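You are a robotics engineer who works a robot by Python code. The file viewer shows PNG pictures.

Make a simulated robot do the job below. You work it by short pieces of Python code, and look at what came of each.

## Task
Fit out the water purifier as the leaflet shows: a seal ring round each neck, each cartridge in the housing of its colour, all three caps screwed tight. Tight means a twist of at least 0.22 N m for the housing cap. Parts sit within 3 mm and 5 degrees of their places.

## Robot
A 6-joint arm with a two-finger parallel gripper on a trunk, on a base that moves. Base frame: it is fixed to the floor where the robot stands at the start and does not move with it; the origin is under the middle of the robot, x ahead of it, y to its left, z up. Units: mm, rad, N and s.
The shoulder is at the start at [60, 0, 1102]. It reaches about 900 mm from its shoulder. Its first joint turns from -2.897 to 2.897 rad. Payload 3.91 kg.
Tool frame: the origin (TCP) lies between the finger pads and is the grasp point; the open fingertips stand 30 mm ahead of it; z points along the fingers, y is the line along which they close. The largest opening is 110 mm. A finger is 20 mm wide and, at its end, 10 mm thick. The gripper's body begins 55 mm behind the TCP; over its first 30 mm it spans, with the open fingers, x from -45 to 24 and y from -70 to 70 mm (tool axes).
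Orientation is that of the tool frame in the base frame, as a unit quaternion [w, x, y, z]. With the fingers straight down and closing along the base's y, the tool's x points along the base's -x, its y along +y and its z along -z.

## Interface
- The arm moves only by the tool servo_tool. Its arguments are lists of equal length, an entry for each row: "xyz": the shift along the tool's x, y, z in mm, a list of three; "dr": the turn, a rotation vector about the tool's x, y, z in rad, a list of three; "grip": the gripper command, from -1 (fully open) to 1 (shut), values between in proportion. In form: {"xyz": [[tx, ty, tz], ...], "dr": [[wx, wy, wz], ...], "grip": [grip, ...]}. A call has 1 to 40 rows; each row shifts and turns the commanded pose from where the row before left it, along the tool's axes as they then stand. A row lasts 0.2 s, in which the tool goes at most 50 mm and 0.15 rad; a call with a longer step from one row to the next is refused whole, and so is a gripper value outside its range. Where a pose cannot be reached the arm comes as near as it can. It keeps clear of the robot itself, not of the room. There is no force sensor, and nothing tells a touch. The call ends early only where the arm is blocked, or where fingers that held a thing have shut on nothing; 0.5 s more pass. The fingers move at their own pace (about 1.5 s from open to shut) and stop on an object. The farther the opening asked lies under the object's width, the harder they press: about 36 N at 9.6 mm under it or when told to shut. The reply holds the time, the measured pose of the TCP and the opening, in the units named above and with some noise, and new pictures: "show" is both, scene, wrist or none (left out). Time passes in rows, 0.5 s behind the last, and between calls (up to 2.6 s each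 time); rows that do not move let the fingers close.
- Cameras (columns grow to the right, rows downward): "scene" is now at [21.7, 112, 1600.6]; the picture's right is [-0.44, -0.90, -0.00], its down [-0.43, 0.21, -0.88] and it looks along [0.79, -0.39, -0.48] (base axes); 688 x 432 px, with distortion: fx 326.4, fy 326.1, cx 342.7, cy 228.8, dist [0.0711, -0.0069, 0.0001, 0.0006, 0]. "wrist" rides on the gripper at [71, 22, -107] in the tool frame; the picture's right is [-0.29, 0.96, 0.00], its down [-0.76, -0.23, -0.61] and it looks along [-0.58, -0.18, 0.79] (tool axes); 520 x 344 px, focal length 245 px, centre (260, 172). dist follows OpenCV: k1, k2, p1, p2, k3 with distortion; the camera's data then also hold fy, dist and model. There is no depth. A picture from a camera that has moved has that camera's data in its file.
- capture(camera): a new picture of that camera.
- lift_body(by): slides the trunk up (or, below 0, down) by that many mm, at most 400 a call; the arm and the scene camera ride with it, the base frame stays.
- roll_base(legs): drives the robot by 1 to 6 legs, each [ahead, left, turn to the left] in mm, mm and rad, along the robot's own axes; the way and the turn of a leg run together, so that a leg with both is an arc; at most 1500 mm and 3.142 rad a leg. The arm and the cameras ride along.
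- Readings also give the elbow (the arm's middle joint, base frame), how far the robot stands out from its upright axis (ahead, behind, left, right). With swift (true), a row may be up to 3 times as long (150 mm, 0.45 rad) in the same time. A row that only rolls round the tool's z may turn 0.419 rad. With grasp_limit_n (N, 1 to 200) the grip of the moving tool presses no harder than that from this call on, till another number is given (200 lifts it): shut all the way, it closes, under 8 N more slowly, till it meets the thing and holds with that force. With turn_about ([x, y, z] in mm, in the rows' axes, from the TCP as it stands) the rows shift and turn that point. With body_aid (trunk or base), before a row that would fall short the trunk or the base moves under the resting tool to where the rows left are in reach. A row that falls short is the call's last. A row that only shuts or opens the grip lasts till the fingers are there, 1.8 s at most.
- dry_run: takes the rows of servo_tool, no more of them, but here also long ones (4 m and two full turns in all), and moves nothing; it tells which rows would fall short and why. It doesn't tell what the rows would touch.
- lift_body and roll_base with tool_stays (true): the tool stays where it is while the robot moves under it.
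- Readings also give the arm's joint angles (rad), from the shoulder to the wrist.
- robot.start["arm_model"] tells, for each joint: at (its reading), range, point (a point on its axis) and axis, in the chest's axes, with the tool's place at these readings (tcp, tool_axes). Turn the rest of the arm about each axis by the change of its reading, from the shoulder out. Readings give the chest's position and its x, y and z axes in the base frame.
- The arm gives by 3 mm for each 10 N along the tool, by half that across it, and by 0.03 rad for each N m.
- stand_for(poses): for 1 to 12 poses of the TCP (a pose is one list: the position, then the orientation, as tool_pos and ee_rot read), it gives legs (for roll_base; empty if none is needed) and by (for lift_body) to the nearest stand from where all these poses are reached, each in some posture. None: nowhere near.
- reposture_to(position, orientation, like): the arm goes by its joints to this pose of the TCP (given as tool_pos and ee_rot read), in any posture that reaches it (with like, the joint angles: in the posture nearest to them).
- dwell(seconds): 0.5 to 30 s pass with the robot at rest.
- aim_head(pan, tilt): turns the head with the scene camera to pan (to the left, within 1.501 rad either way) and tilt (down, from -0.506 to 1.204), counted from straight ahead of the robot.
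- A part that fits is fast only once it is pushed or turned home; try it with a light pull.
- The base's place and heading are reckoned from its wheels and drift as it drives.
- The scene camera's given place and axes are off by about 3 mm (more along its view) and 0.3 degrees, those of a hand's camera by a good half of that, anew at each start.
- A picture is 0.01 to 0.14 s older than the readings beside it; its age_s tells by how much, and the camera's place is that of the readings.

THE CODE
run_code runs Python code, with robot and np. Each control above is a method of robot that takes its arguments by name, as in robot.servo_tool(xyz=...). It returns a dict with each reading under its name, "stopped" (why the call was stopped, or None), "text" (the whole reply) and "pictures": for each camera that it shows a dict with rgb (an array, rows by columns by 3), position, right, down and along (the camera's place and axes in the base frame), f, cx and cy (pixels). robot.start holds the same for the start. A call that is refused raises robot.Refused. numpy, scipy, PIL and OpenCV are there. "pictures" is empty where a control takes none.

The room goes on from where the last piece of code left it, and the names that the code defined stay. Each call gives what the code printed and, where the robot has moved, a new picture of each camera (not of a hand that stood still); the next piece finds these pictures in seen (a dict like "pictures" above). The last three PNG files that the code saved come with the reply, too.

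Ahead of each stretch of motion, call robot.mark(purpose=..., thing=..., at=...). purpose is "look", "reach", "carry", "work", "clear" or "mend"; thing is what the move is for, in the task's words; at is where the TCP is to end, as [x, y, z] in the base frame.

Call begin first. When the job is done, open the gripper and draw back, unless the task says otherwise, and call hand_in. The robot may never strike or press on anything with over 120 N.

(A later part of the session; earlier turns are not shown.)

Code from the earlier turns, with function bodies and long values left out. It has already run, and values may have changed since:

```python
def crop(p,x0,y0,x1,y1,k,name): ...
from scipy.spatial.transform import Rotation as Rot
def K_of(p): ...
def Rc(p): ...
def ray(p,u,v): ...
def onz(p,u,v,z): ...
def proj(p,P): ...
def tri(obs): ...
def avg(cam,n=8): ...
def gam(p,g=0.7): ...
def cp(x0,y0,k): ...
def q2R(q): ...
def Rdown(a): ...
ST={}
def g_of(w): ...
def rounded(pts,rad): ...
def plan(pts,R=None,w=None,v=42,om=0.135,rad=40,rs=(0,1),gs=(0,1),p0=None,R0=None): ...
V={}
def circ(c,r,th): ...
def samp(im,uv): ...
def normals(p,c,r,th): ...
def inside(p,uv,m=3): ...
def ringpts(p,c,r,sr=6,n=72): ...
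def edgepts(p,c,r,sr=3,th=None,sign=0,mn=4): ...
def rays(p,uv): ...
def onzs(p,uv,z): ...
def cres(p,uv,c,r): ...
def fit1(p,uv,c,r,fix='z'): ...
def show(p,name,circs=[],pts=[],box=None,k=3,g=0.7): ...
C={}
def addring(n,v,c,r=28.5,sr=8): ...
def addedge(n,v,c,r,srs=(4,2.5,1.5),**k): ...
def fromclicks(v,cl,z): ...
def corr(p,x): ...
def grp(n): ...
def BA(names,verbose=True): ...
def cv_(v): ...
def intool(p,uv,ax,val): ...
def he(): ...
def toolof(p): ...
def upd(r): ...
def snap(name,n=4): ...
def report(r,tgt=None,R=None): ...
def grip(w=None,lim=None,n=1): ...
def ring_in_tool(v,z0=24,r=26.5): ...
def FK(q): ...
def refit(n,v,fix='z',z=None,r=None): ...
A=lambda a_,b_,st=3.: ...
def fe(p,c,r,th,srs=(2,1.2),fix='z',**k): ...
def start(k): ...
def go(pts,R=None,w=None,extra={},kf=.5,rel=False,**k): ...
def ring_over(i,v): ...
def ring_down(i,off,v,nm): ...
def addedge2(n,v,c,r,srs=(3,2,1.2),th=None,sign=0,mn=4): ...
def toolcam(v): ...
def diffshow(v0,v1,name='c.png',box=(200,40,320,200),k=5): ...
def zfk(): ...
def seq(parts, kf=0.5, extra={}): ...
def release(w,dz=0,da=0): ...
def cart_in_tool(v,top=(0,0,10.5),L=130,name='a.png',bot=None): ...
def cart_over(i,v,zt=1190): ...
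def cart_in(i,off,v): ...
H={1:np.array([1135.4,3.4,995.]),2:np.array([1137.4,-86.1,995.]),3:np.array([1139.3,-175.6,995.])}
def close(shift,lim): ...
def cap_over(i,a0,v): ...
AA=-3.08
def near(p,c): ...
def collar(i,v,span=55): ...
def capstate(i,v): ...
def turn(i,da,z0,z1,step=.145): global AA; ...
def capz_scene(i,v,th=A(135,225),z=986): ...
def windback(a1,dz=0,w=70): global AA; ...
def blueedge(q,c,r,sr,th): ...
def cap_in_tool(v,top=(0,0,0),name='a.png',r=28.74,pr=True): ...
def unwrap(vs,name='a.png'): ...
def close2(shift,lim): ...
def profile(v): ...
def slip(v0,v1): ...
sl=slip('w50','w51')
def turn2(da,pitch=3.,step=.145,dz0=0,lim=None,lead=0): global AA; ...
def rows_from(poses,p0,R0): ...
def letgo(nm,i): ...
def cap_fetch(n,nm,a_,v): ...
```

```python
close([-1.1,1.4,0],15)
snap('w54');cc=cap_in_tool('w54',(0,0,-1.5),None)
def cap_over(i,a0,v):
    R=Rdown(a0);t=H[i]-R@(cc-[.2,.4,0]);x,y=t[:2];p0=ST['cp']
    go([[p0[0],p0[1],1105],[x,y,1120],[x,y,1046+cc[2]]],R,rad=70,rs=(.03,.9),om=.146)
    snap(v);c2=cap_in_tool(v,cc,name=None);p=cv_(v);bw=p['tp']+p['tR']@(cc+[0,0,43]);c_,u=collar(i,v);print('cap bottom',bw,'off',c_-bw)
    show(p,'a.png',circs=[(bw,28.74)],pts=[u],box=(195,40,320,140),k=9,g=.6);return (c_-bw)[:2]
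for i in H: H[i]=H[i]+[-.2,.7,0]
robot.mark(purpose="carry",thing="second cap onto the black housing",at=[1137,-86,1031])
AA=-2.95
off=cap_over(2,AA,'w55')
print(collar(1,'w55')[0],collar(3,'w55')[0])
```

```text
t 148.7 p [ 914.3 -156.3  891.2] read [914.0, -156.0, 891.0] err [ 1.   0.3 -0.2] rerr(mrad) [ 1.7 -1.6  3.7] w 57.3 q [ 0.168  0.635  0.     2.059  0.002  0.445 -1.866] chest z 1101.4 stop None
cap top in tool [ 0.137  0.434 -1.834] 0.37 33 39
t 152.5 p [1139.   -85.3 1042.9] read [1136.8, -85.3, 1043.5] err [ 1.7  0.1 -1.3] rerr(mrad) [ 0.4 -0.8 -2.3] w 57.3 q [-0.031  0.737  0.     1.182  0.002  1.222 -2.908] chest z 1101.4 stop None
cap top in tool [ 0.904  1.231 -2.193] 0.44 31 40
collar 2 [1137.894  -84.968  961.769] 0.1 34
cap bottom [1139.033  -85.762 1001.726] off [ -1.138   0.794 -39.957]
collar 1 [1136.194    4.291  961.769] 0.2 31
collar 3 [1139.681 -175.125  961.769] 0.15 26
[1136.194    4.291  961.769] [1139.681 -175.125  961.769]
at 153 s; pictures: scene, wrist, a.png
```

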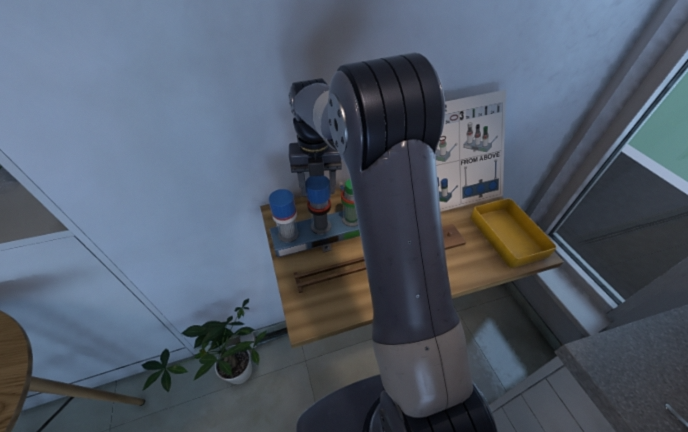

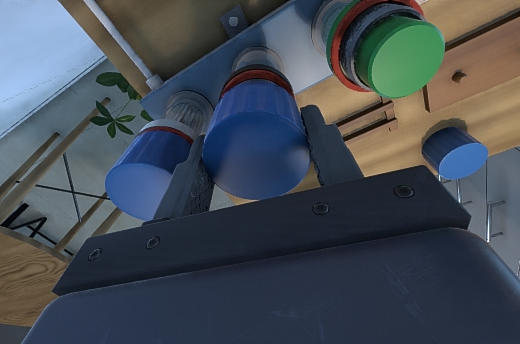

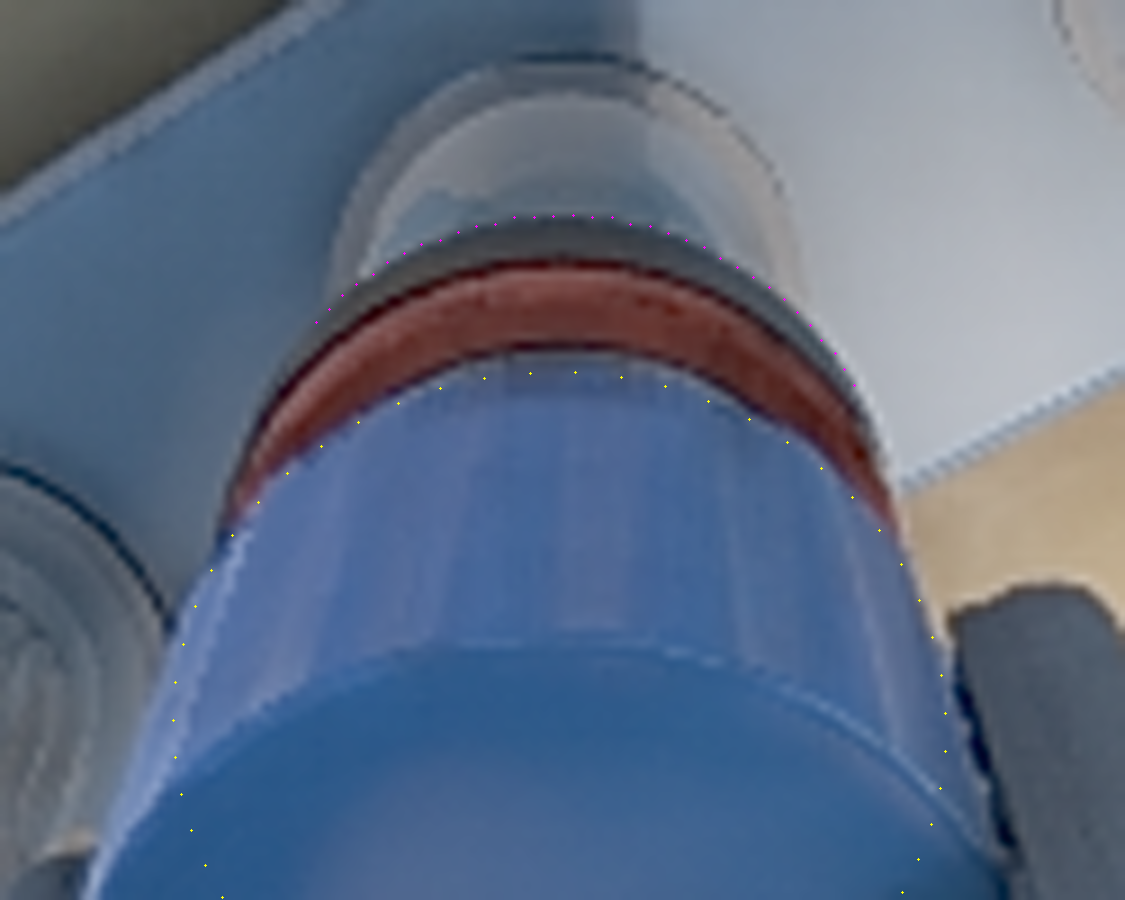

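```python
def roll(steps,lim=None):
    global AA
    steps=[round(float(x),3) for x in steps];n=len(steps);k={} if lim is None else dict(grasp_limit_n=lim)
    r=robot.servo_tool(xyz=[[0,0,0]]*n,dr=[[0,0,x] for x in steps],grip=[ST['g']]*n,**k);upd(r);AA+=sum(steps)
    ST['cR']=Rdown(AA);report(r,ST['cp'],ST['cR'])
    lag=AA-(ST['q'][6]+ST['q'][0]-.0085);print('   a',round(AA,3),'lag',round(lag,4),'zfk',round(zfk(),1))
    if r['stopped']: print(r['text'])
    return lag,r['stopped']
def cap_set(i,off,v):
    zb=(ST['p'][2]+ST['r']['tool_pos'][2])/2-cc[2]-43;dz=989.8-3.5-zb
    go([[off[0],off[1],-3],[off[0],off[1],dz]],rel=True,v=6,rad=1,kf=0)
    zb=(ST['p'][2]+ST['r']['tool_pos'][2])/2-cc[2]-43;print('cap bottom z',zb,zfk());snap(v);return zb
zb=cap_set(2,[-.7,.6],'w56')
if 987.5<zb<992:
    robot.mark(purpose="work",thing="screw the cap onto the black housing",at=[1137,-86,1022])
    roll([.12,.14,.16,.2,.26]+[.32]*14+[.25,.15,.1]);snap('w57');print(slip('w56','w57'));unwrap(['w56','w57']);diffshow('w56','w57',box=(195,50,320,210),k=6)
```

```text
t 153.5 p [1135.8  -84.9 1030.4] read [1135.3, -82.4, 1030.3] err [-0.8 -0.1  2. ] rerr(mrad) [ 1.7 -0.9 -2. ] w 57.3 q [-0.031  0.75   0.     1.197  0.002  1.192 -2.908] chest z 1101.5 stop None
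cap bottom z 989.1979023816609 1032.3264178386692
t 158.3 p [1136.8  -86.  1028.9] read [1136.6, -84.6, 1027.9] err [ 0.2 -1.2  0.4] rerr(mrad) [-1.   1.9 -2.2] w 57.3 q [-0.031  0.756  0.     1.197  0.     1.189  2.951] chest z 1101.4 stop None
   a 2.91 lag -0.0015 zfk 1029.2
(np.float64(0.8), np.float64(0.94), np.float64(0.94))
w56 [ 0.6  0.9 -2.1] cap top z 1032.5 fk 1034.4
w57 [ 0.8  0.8 -2.7] cap top z 1031.6 fk 1031.9
at 158 s; pictures: scene, wrist, a.png, c.png
```

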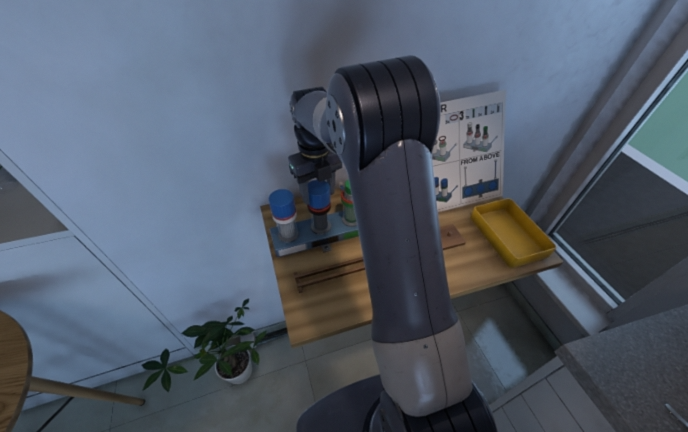

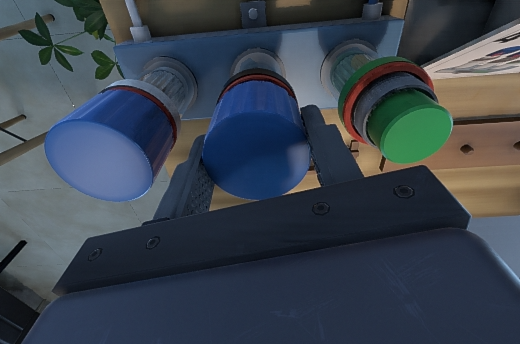

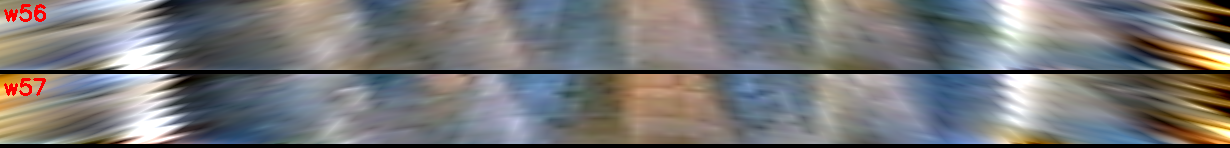

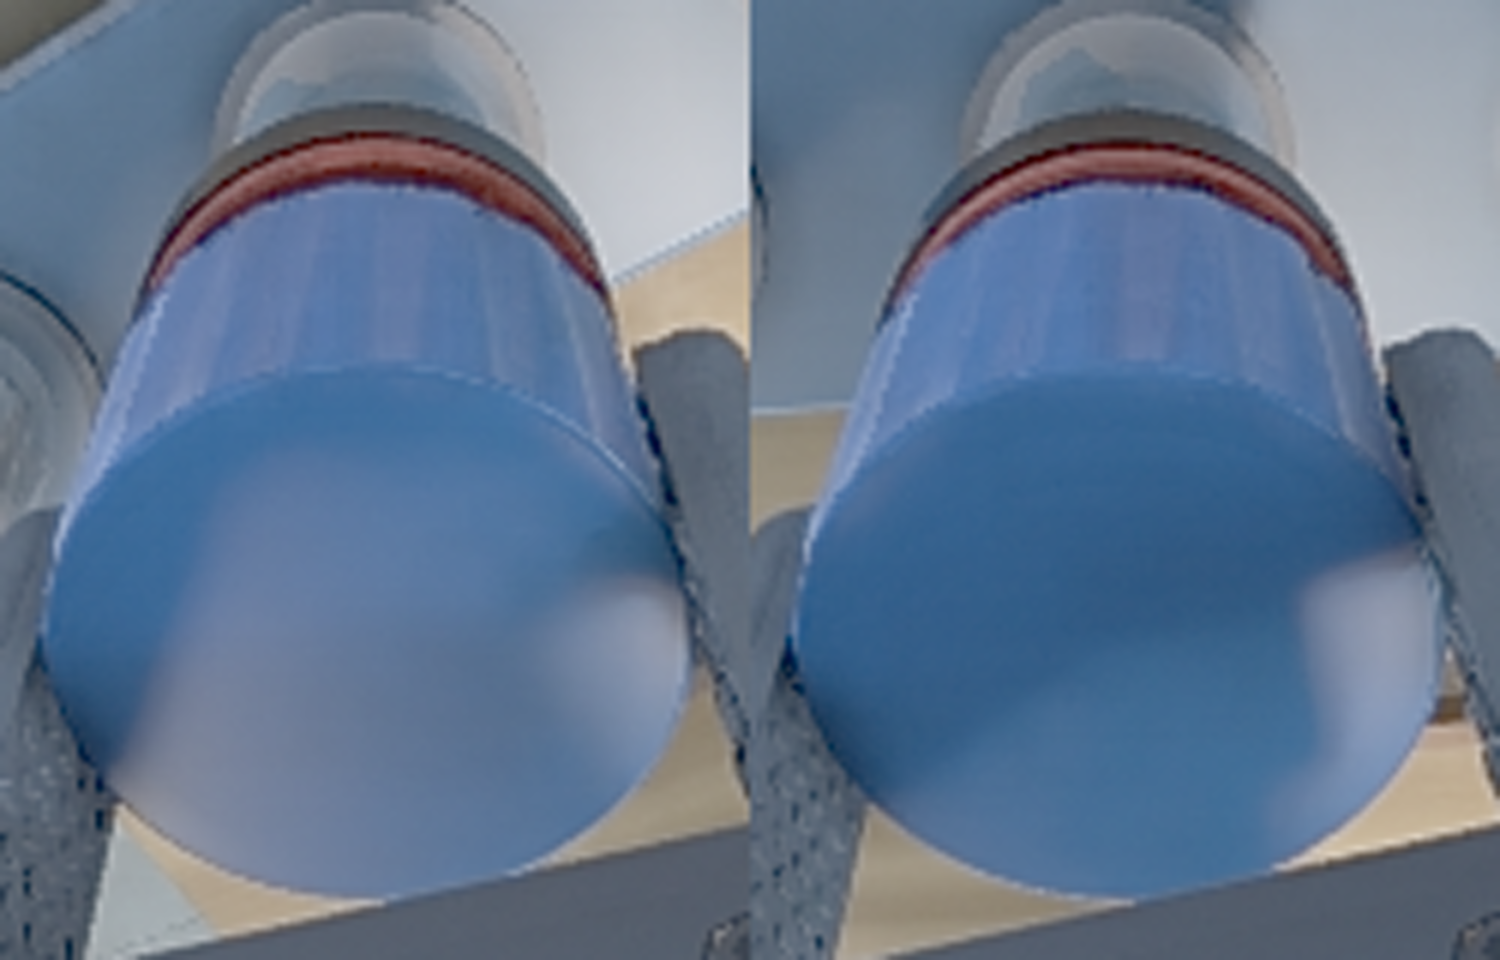

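```python
def windback(da,w=70):
    global AA
    n=int(np.ceil(da/.41));st=round(da/n,3)
    r=robot.servo_tool(xyz=[[0,0,0]]*(n+1),dr=[[0,0,0]]+[[0,0,-st]]*n,grip=[g_of(w)]*(n+1));upd(r);ST['g']=g_of(w)
    AA-=st*n;ST['cR']=Rdown(AA);report(r,ST['cp'],ST['cR'])
def sweep(steps,dzs,sh=None,lim=15):
    global AA
    steps=[round(float(x),3) for x in steps];n=len(steps)
    xyz=[[0,0,0] for _ in range(n)];xyz[0][2]=dzs[0];xyz[-1][2]=dzs[1];dr=[[0,0,x] for x in steps];g=[1]*n
    pre=[] if sh is None or np.linalg.norm(sh)<.5 else [np.round(sh,1).tolist()]
    xyz=pre+[[0,0,0]]+xyz;dr=[[0,0,0]]*(len(pre)+1)+dr;g=[ST['g']]*len(pre)+[1]+g
    if pre: ST['cp']=ST['cp']+ST['cR']@pre[0]
    r=robot.servo_tool(xyz=xyz,dr=dr,grip=g,grasp_limit_n=lim);upd(r);AA+=sum(steps);ST['g']=1.
    ST['cp']=ST['cp']-[0,0,sum(dzs)];ST['cR']=Rdown(AA);report(r,ST['cp'],ST['cR'])
    lag=AA-(ST['q'][6]+ST['q'][0]-.0085);print('   a',round(AA,3),'lag',round(lag,4),'zfk',round(zfk(),1))
    if r['stopped']: print(r['text'])
    return lag,r['stopped']
FULL=[.14,.27]+[.37]*14+[.17,.1];print(sum(FULL))
def regrip_sweep(v,back,steps,dzs):
    windback(back);snap(v+'o');c2=cap_in_tool(v+'o',(.4,.5,-2.5),None)
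    lag,st=sweep(steps,dzs,np.r_[np.clip((c2[:2]-[.5,.6])*.7,-1.5,1.5),0]);snap(v);sl=slip(v+'o',v);print('   slip',sl)
    return lag>.008 or st
vs=[]
for v in ('w58','w59'):
    stop=regrip_sweep(v,5.86,FULL,(1.4,1.4));vs+=[v+'o',v]
    if stop: break
unwrap(vs)
```

```text
5.86
t 162.1 p [1136.7  -85.3 1028.4] read [1136.4, -84.2, 1029.4] err [ 0.1 -0.5  0. ] rerr(mrad) [ 1.  -0.3 -0.2] w 70.3 q [-0.031  0.754  0.     1.199  0.     1.187 -2.915] chest z 1101.4 stop None
cap top in tool [ 0.379  0.677 -1.537] 0.29 33 40
t 167.1 p [1137.2  -86.  1026.8] read [1136.4, -84.4, 1025.8] err [ 0.6 -1.2  1.2] rerr(mrad) [-2.  -1.2 -1.1] w 57.3 q [-0.031  0.757  0.     1.203  0.     1.18   2.946] chest z 1101.1 stop None
   a 2.905 lag -0.0015 zfk 1026.8
   slip (np.float64(0.2), np.float64(0.96), np.float64(0.96))
t 170.9 p [1137.9  -85.8 1027. ] read [1136.7, -84.2, 1026.2] err [ 1.3 -1.   1.4] rerr(mrad) [-2.9  3.1 -1.8] w 69.6 q [-0.031  0.759  0.     1.197 -0.002  1.187 -2.918] chest z 1101.0 stop None
cap top in tool [-0.126  0.737 -1.393] 0.29 32 40
t 176.0 p [1136.7  -85.2 1023.3] read [1134.9, -83.9, 1023.2] err [ 0.1 -0.5  0.5] rerr(mrad) [ 0.2  2.4 -1.9] w 57.4 q [-0.031  0.763  0.     1.203  0.002  1.178  2.941] chest z 1101.1 stop None
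   a 2.9 lag -0.0015 zfk 1023.7
   slip (np.float64(0.6), np.float64(0.93), np.float64(0.93))
w58o [ 0.4  0.7 -1.5] cap top z 1030.0 fk 1031.1
w58 [ 0.2  0.7 -2.2] cap top z 1029.0 fk 1029.0
w59o [-0.2  0.8 -1.2] cap top z 1028.2 fk 1028.8
w59 [ 0.2  0.7 -2.3] cap top z 1025.6 fk 1026.0
at 176 s; pictures: scene, wrist, a.png
```

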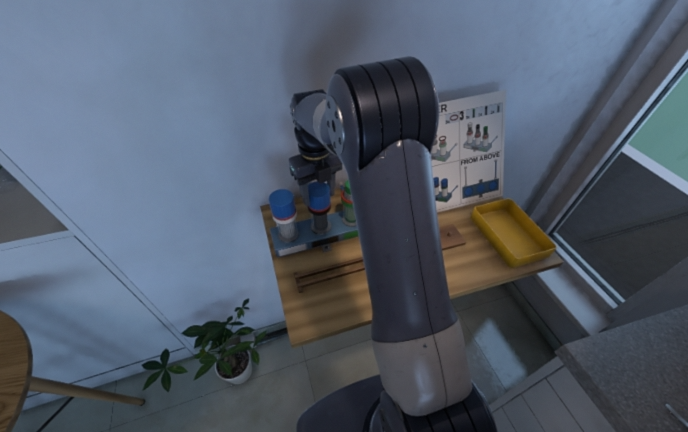

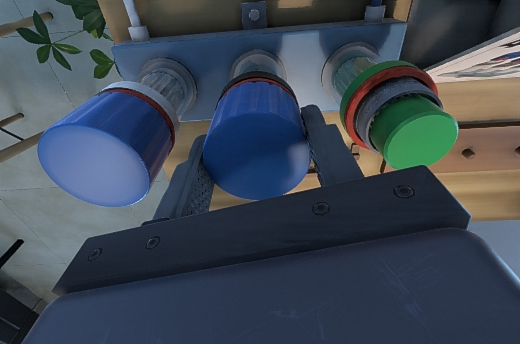

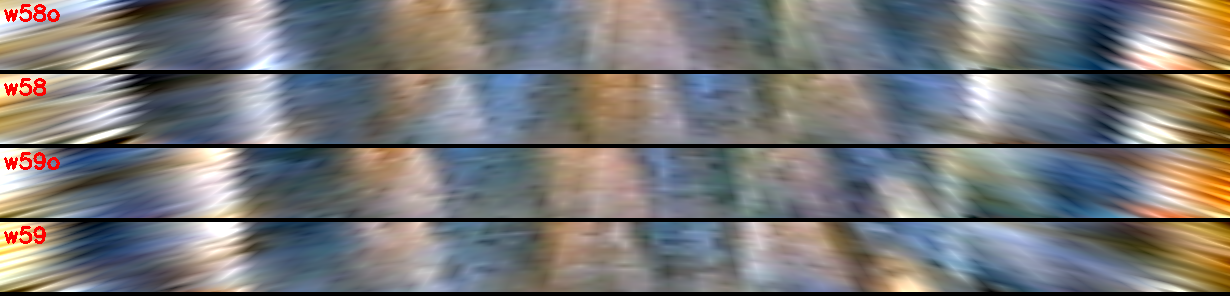

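```python
def finish(v):
    stop=regrip_sweep(v,2.7,[.14,.22,.25,.22,.18,.14,.11,.08],(.7,0));vs=[v+'o',v];k=0
    while not stop and ST['q'][6]<2.7:
        lag,st=roll([.08,.08,.08]);k+=1;snap(v+'_%d'%k);vs.append(v+'_%d'%k);print('   slip',slip(*vs[-2:]));stop=lag>.008 or st
    unwrap(vs);return vs[-1]
last=finish('w60')
```

```text
t 178.3 p [1136.4  -85.3 1023.1] read [1134.9, -84.1, 1022.9] err [-0.2 -0.6  0.3] rerr(mrad) [-0.7 -0.8  3.5] w 69.6 q [-0.031  0.763  0.     1.204  0.002  1.175  0.232] chest z 1101.0 stop None
cap top in tool [-0.75   1.095 -2.311] 0.1 26 40
t 181.3 p [1136.6  -85.3 1023.7] read [1135.7, -85.8, 1023.6] err [-0.9 -0.6  1.6] rerr(mrad) [2.  2.2 0.4] w 57.6 q [-0.03   0.764  0.     1.201  0.002  1.176  1.574] chest z 1101.0 stop None
   a 1.538 lag 0.0025 zfk 1023.7
   slip (np.float64(0.0), np.float64(0.9), np.float64(0.9))
t 182.5 p [1137.7  -83.1 1022.7] read [1137.4, -84.1, 1022.9] err [0.1 1.5 0.5] rerr(mrad) [ 2.7 -0.1  6.8] w 56.9 q [-0.031  0.764  0.     1.203  0.003  1.175  1.81 ] chest z 1101.1 stop None
   a 1.778 lag 0.0075 zfk 1023.1
   slip (np.float64(-8.0), np.float64(0.65), np.float64(-0.42))
t 183.5 p [1137.3  -84.4 1020.8] read [1137.4, -84.3, 1022.8] err [-0.2  0.2 -1.3] rerr(mrad) [ 0.8 -0.8 17.9] w 57.5 q [-0.031  0.764  0.     1.203  0.002  1.173  2.039] chest z 1101.0 stop None
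   a 2.018 lag 0.0185 zfk 1023.1
   slip (np.float64(8.0), np.float64(0.53), np.float64(-0.31))
w60o [-0.8  1.1 -2.3] cap top z 1025.4 fk 1025.7
w60 [ 0.4  0.6 -1.8] cap top z 1025.5 fk 1025.5
w60_1 [-0.9  0.6 -1.9] cap top z 1024.5 fk 1025.0
w60_2 [-0.9  0.6 -1.7] cap top z 1022.5 fk 1024.8
at 183 s; pictures: scene, wrist, a.png
```

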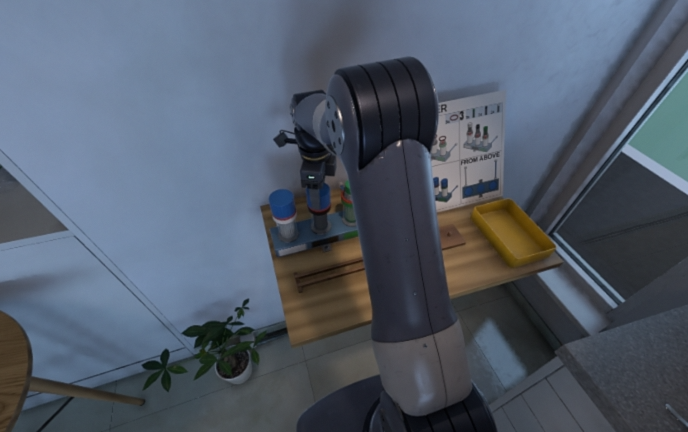

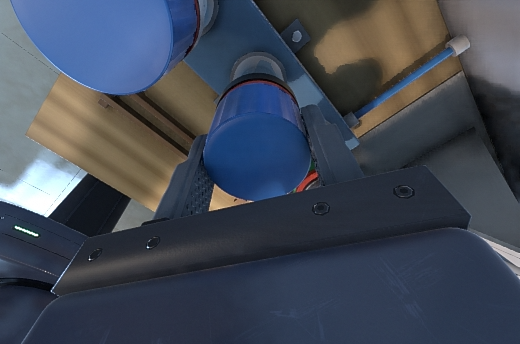

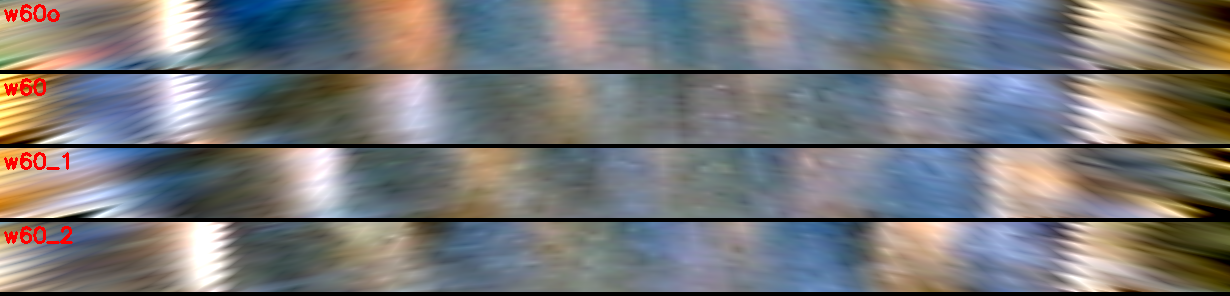

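```python
letgo('black',2)
cc=cap_fetch('cap3','third',-.4,'w61')
if np.linalg.norm(cc[:2])<4:
    close(np.r_[(cc[:2]-[.3,.5])*.9,0].round(1),15)
    snap('w62');cc=cap_in_tool('w62',(0,0,-1.5),'b.png')
    if 55<ST['w']<59:
        robot.mark(purpose="carry",thing="third cap onto the green housing",at=[1139,-175,1031])
        AA=-2.78
        off=cap_over(3,AA,'w63')
```

```text
t 184.0 p [1137.4  -84.8 1022.1] read [1137.0, -84.6, 1023.0] err [-0.1 -0.1 -0. ] rerr(mrad) [-0.5  0.9  1.9] w 74.5 q [-0.031  0.764  0.     1.203  0.002  1.175  2.056] chest z 1101.0 stop None
spring-back 0.017 => N m 0.57
t 189.4 p [ 916.1 -268.7  890.3] read [917.1, -269.1, 891.7] err [-0.9  1.4 -1.8] rerr(mrad) [ 1.  -3.6 -2. ] w 74.5 q [ 0.494  0.686  0.     1.934  0.005  0.518 -0.887] chest z 1102.1 stop None
cap top in tool [-0.487  0.106 -2.117] 0.3 29 40
t 191.1 p [ 917.7 -271.   891.7] read [917.4, -270.0, 891.2] err [ 0.6 -1.8  0.8] rerr(mrad) [ 1.5 -2.  -2.7] w 56.7 q [ 0.494  0.688  0.     1.93   0.002  0.524 -0.883] chest z 1102.1 stop None
cap top in tool [ 0.737  0.722 -2.578] 0.24 31 40
t 196.1 p [1139.2 -174.5 1043.7] read [1137.6, -173.9, 1044.1] err [ 0.5 -0.1  0.3] rerr(mrad) [ 1.  -1.   0.5] w 56.7 q [ 0.136  0.754  0.     1.152  0.     1.234 -2.909] chest z 1102.1 stop None
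cap top in tool [ 0.935  0.974 -2.358] 0.27 33 39
collar 3 [1137.609 -174.346  961.769] 0.1 36
cap bottom [1139.651 -175.406 1003.293] off [ -2.042   1.061 -41.524]
at 196 s; pictures: scene, wrist, b.png, a.png
```

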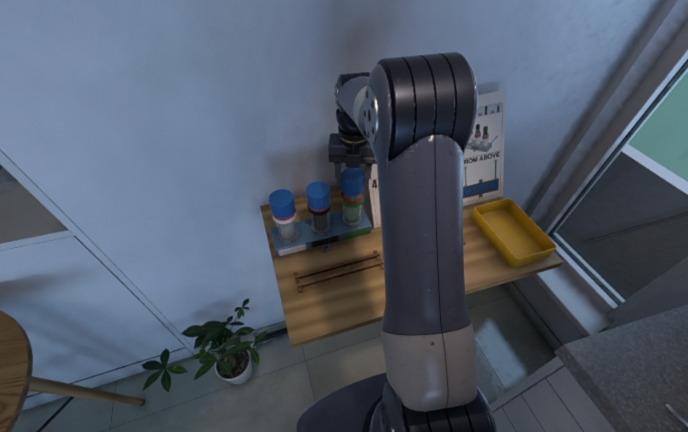

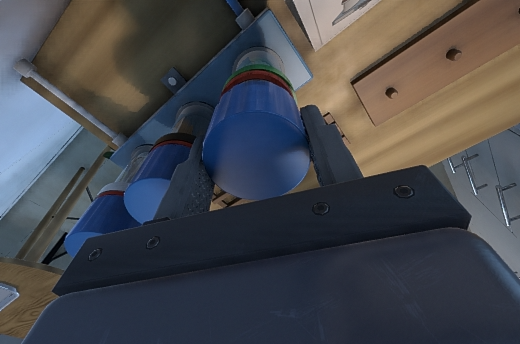

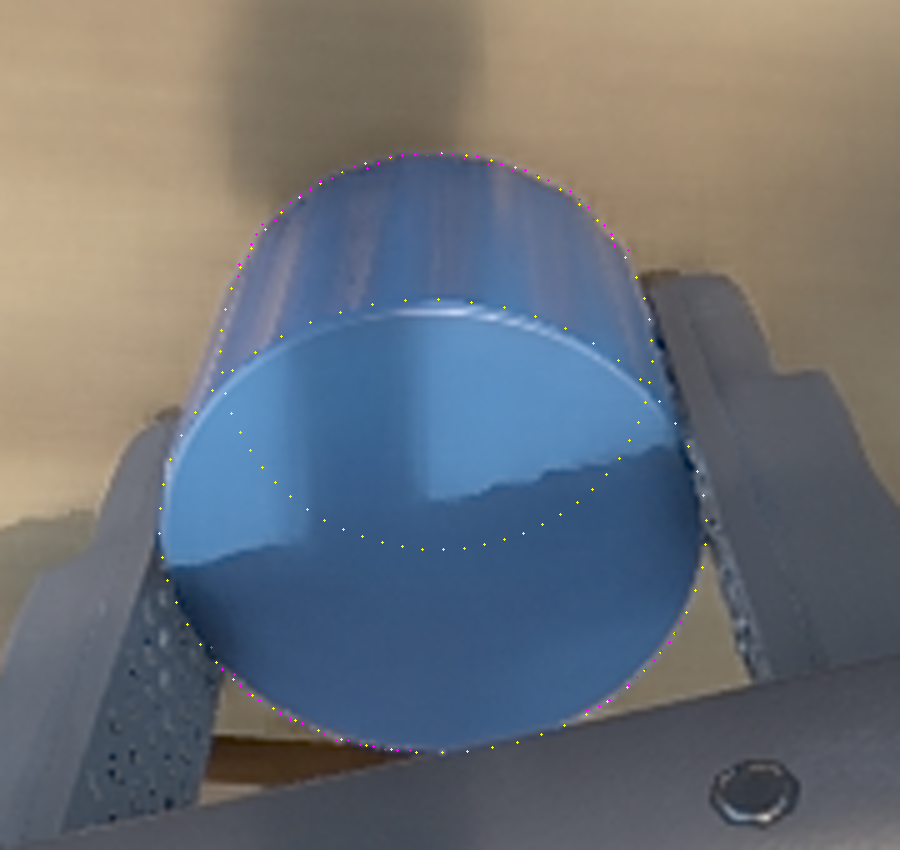

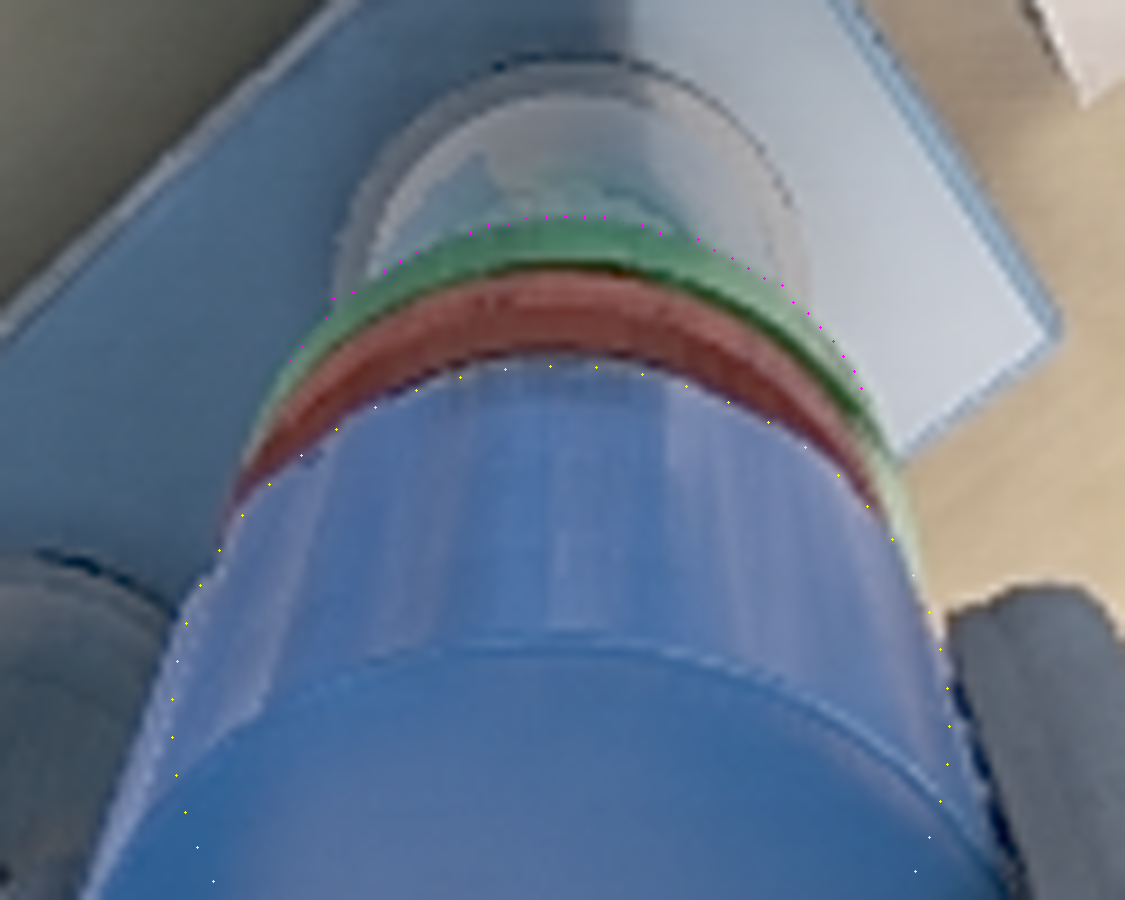

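```python
zb=cap_set(3,[-1.3,.8],'w64')
if 987.5<zb<992:
    robot.mark(purpose="work",thing="screw the cap onto the green housing",at=[1139,-175,1022])
    roll([.12,.14,.16,.2,.26]+[.32]*14+[.25,.15,.1]);snap('w65');print(slip('w64','w65'));unwrap(['w64','w65']);diffshow('w64','w65',box=(195,50,320,210),k=6)
```

```text
t 197.3 p [1138.6 -175.8 1031. ] read [1137.5, -174.1, 1031.3] err [ 1.2 -2.1  4.8] rerr(mrad) [-1.7 -4.2  1.3] w 56.7 q [ 0.136  0.764  0.     1.173 -0.002  1.201 -2.908] chest z 1102.3 stop None
cap bottom z 990.7301836234435 1032.1553316829838
t 202.1 p [1137.4 -175.1 1029. ] read [1138.5, -174.4, 1028.3] err [-0.  -1.5  2.7] rerr(mrad) [0.5 0.3 3.5] w 56.7 q [0.138 0.77  0.    1.175 0.002 1.199 2.948] chest z 1102.1 stop None
   a 3.08 lag 0.0025 zfk 1028.3
(np.float64(0.8), np.float64(0.89), np.float64(0.89))
w64 [ 0.8  0.9 -2. ] cap top z 1033.0 fk 1034.1
w65 [ 1.1  0.8 -2.8] cap top z 1031.7 fk 1031.1
at 202 s; pictures: scene, wrist, a.png, c.png
```

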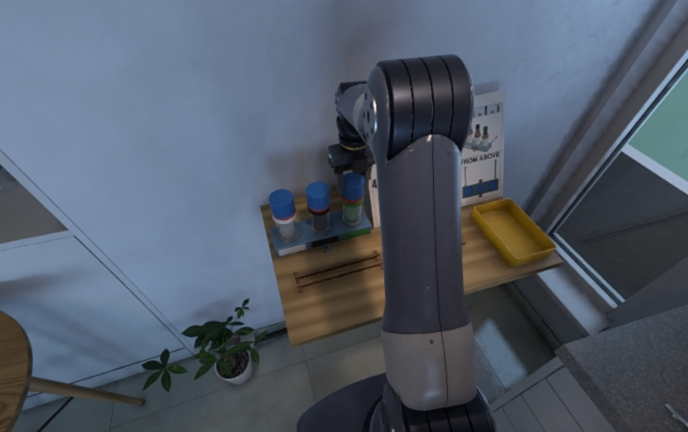

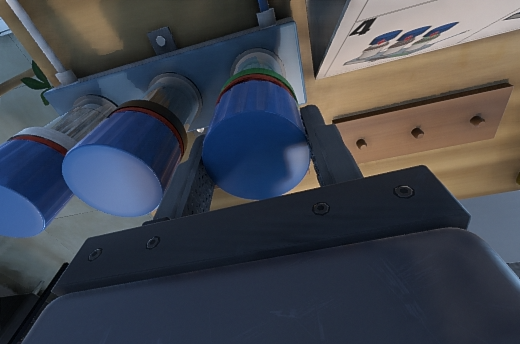

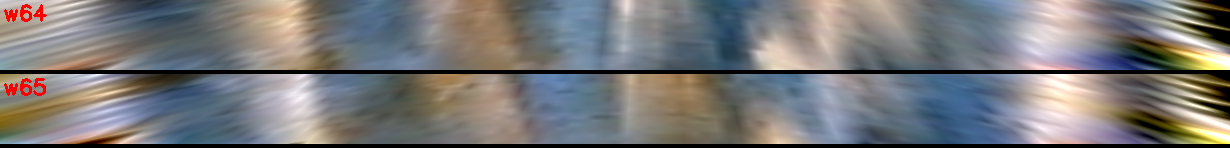

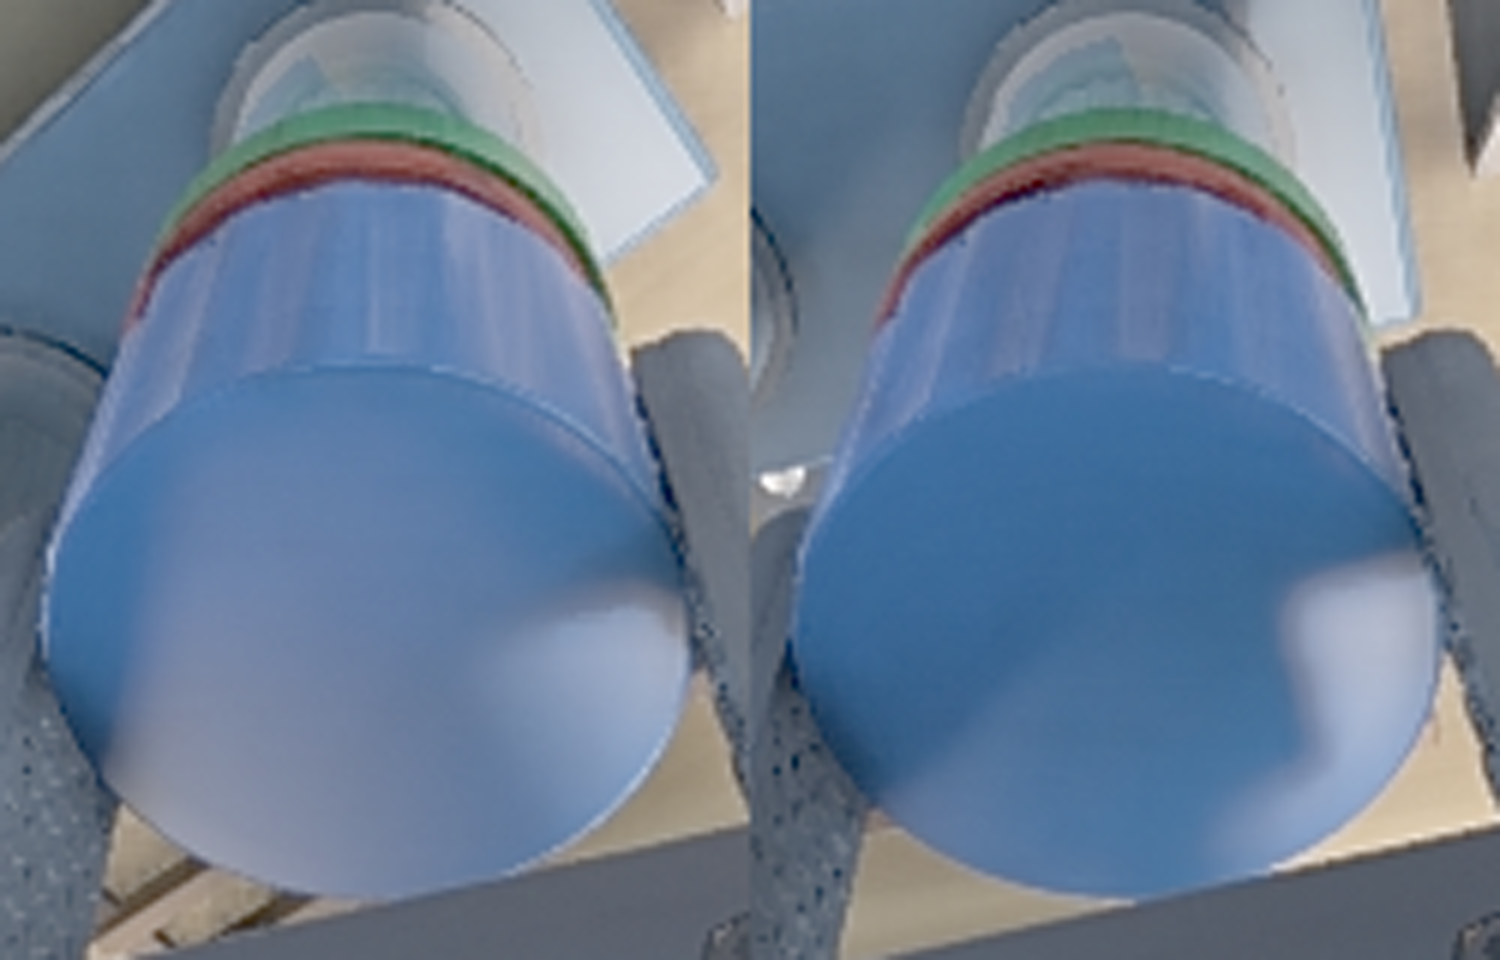

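```python
vs=[]
for v,bk in (('w66',5.85),('w67',5.86)):
    stop=regrip_sweep(v,bk,FULL,(1.4,1.4));vs+=[v+'o',v]
    if stop: break
if not stop:
    stop=regrip_sweep('w68',2.2,[.14,.24,.28,.25,.2,.14,.1,.08,.07,.06],(.7,0));vs+=['w68o','w68']
unwrap(vs)
```

```text
t 206.1 p [1138.5 -172.9 1027.6] read [1138.3, -172.3, 1028.1] err [1.1 0.7 1.4] rerr(mrad) [-0.1  1.4  1.5] w 69.6 q [ 0.134  0.77   0.     1.176  0.     1.196 -2.897] chest z 1102.1 stop None
cap top in tool [ 1.669  1.988 -3.361] 0.2 33 40
t 211.1 p [1138.5 -174.6 1024.4] read [1137.6, -174.7, 1025.1] err [0.7 0.2 1. ] rerr(mrad) [-0.5  3.1  0.3] w 56.7 q [0.136 0.775 0.    1.176 0.    1.19  2.962] chest z 1102.2 stop None
   a 3.09 lag 0.0005 zfk 1025.4
   slip (np.float64(0.6), np.float64(0.95), np.float64(0.95))
t 214.9 p [1138.3 -173.7 1024.1] read [1137.8, -174.5, 1025.3] err [0.5 1.1 0.7] rerr(mrad) [0.  1.9 3.6] w 69.7 q [ 0.136  0.775  0.     1.176 -0.002  1.19  -2.906] chest z 1102.1 stop None
cap top in tool [ 0.387  0.661 -3.322] 0.27 29 40
t 219.9 p [1137.7 -175.6 1021.1] read [1138.7, -174.4, 1021.6] err [-0.1 -0.8  0.4] rerr(mrad) [-0.8  3.3  0.6] w 56.8 q [0.136 0.78  0.    1.178 0.    1.185 2.957] chest z 1102.2 stop None
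   a 3.085 lag 0.0005 zfk 1022.1
   slip (np.float64(0.4), np.float64(0.93), np.float64(0.93))
t 222.0 p [1136.2 -174.  1021.9] read [1137.1, -173.9, 1022.4] err [-1.6  0.8  1.3] rerr(mrad) [-2.6 -3.7  2.7] w 69.5 q [ 0.136  0.777  0.     1.185 -0.002  1.176  0.754] chest z 1102.1 stop None
cap top in tool [-1.444  1.154 -4.166] 0.2 22 40
t 225.3 p [1138.8 -174.4 1020.5] read [1138.8, -174.0, 1020.8] err [-0.2  1.3  0.5] rerr(mrad) [-0.4  1.7 27.4] w 57.6 q [0.138 0.782 0.    1.178 0.    1.183 2.286] chest z 1102.1 stop None
   a 2.443 lag 0.0275 zfk 1021.0
   slip (np.float64(-6.0), np.float64(0.59), np.float64(-0.15))
w66o [ 1.7  2.  -3.4] cap top z 1031.0 fk 1031.4
w66 [ 0.7  0.8 -4. ] cap top z 1028.4 fk 1029.4
w67o [ 0.4  0.6 -3.3] cap top z 1027.4 fk 1028.7
w67 [ 0.8  0.7 -4. ] cap top z 1025.1 fk 1026.1
w68o [-1.4  1.2 -4.2] cap top z 1026.1 fk 1025.8
w68 [-0.2  0.5 -1.2] cap top z 1021.7 fk 1022.3
at 225 s; pictures: scene, wrist, a.png
```

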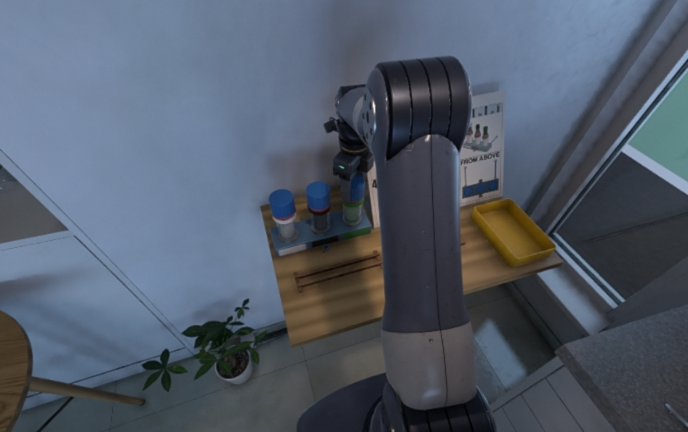

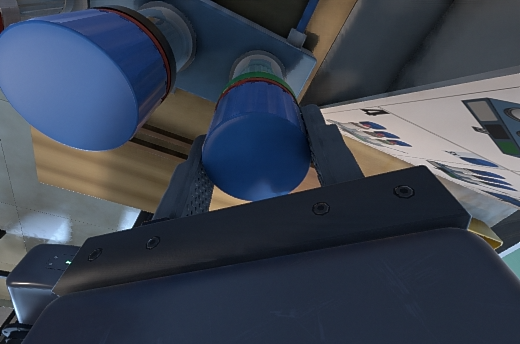

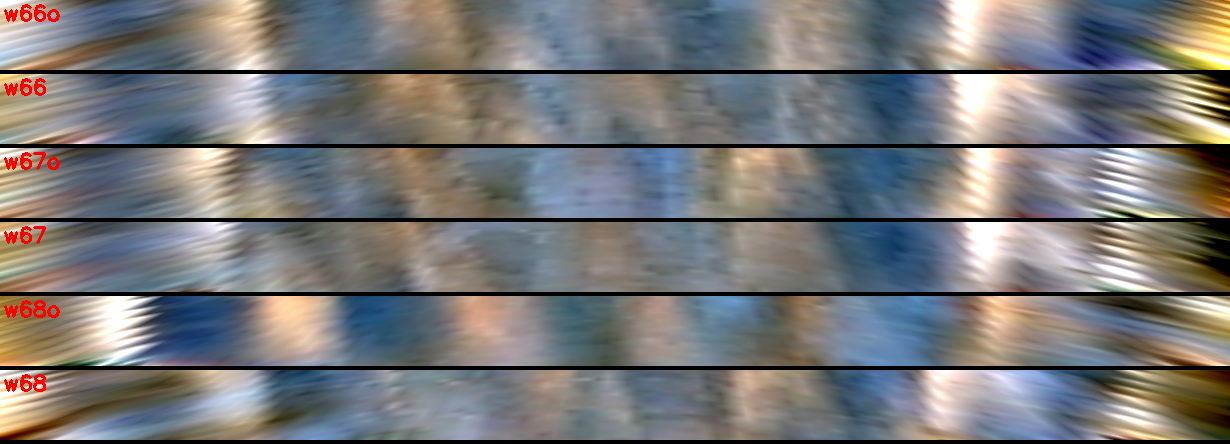

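```python
letgo('green',3)
robot.mark(purpose="clear",thing="finished water purifier",at=[1010,-255,1160])
p0=ST['cp'];go([[p0[0],p0[1],1140],[1010,-255,1160]],rad=60)
V['s70']=avg('scene',12);snap('w70')
diffshow('s2','s70',name='a.png',box=(255,170,395,300),k=6)
show(cv_('s70'),'b.png',circs=[([*H[i][:2],1024],28.74) for i in H],box=(260,170,380,255),k=11,g=.6)
show(cv_('w68'),'c.png',box=(0,0,330,210),k=4,g=.6)
for i in H:
    p=cv_('s70');c_=np.r_[H[i][:2],1024.]
    for sr in (2,1.5): uv=edgepts(p,c_,28.74,sr);c_,r_,e=fit1(p,uv,c_,28.74)
    print(i,c_-H[i],r_,e)
```

```text
t 225.8 p [1139.1 -173.9 1020.5] read [1139.8, -174.3, 1021.3] err [0.1 1.8 0.6] rerr(mrad) [-1.4  1.1  2.3] w 75.7 q [0.138 0.784 0.    1.173 0.    1.187 2.313] chest z 1102.1 stop None
spring-back 0.027 => N m 0.9
t 228.5 p [1009.8 -257.4 1158.8] read [1009.4, -256.8, 1160.2] err [-0.2 -2.4 -1.2] rerr(mrad) [ 1.9 -1.3 -0.6] w 75.7 q [0.368 0.367 0.    1.375 0.002 1.398 2.084] chest z 1102.1 stop None
1 [-1.015 -0.153 29.   ] 28.95970060090355 0.12506547788355318
2 [-1.432 -0.432 29.   ] 28.98104712710287 0.10771936518060465
3 [-1.442 -1.234 29.   ] 29.196525148898893 0.1358599825847803
at 229 s; pictures: scene, wrist, a.png, b.png, c.png
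```

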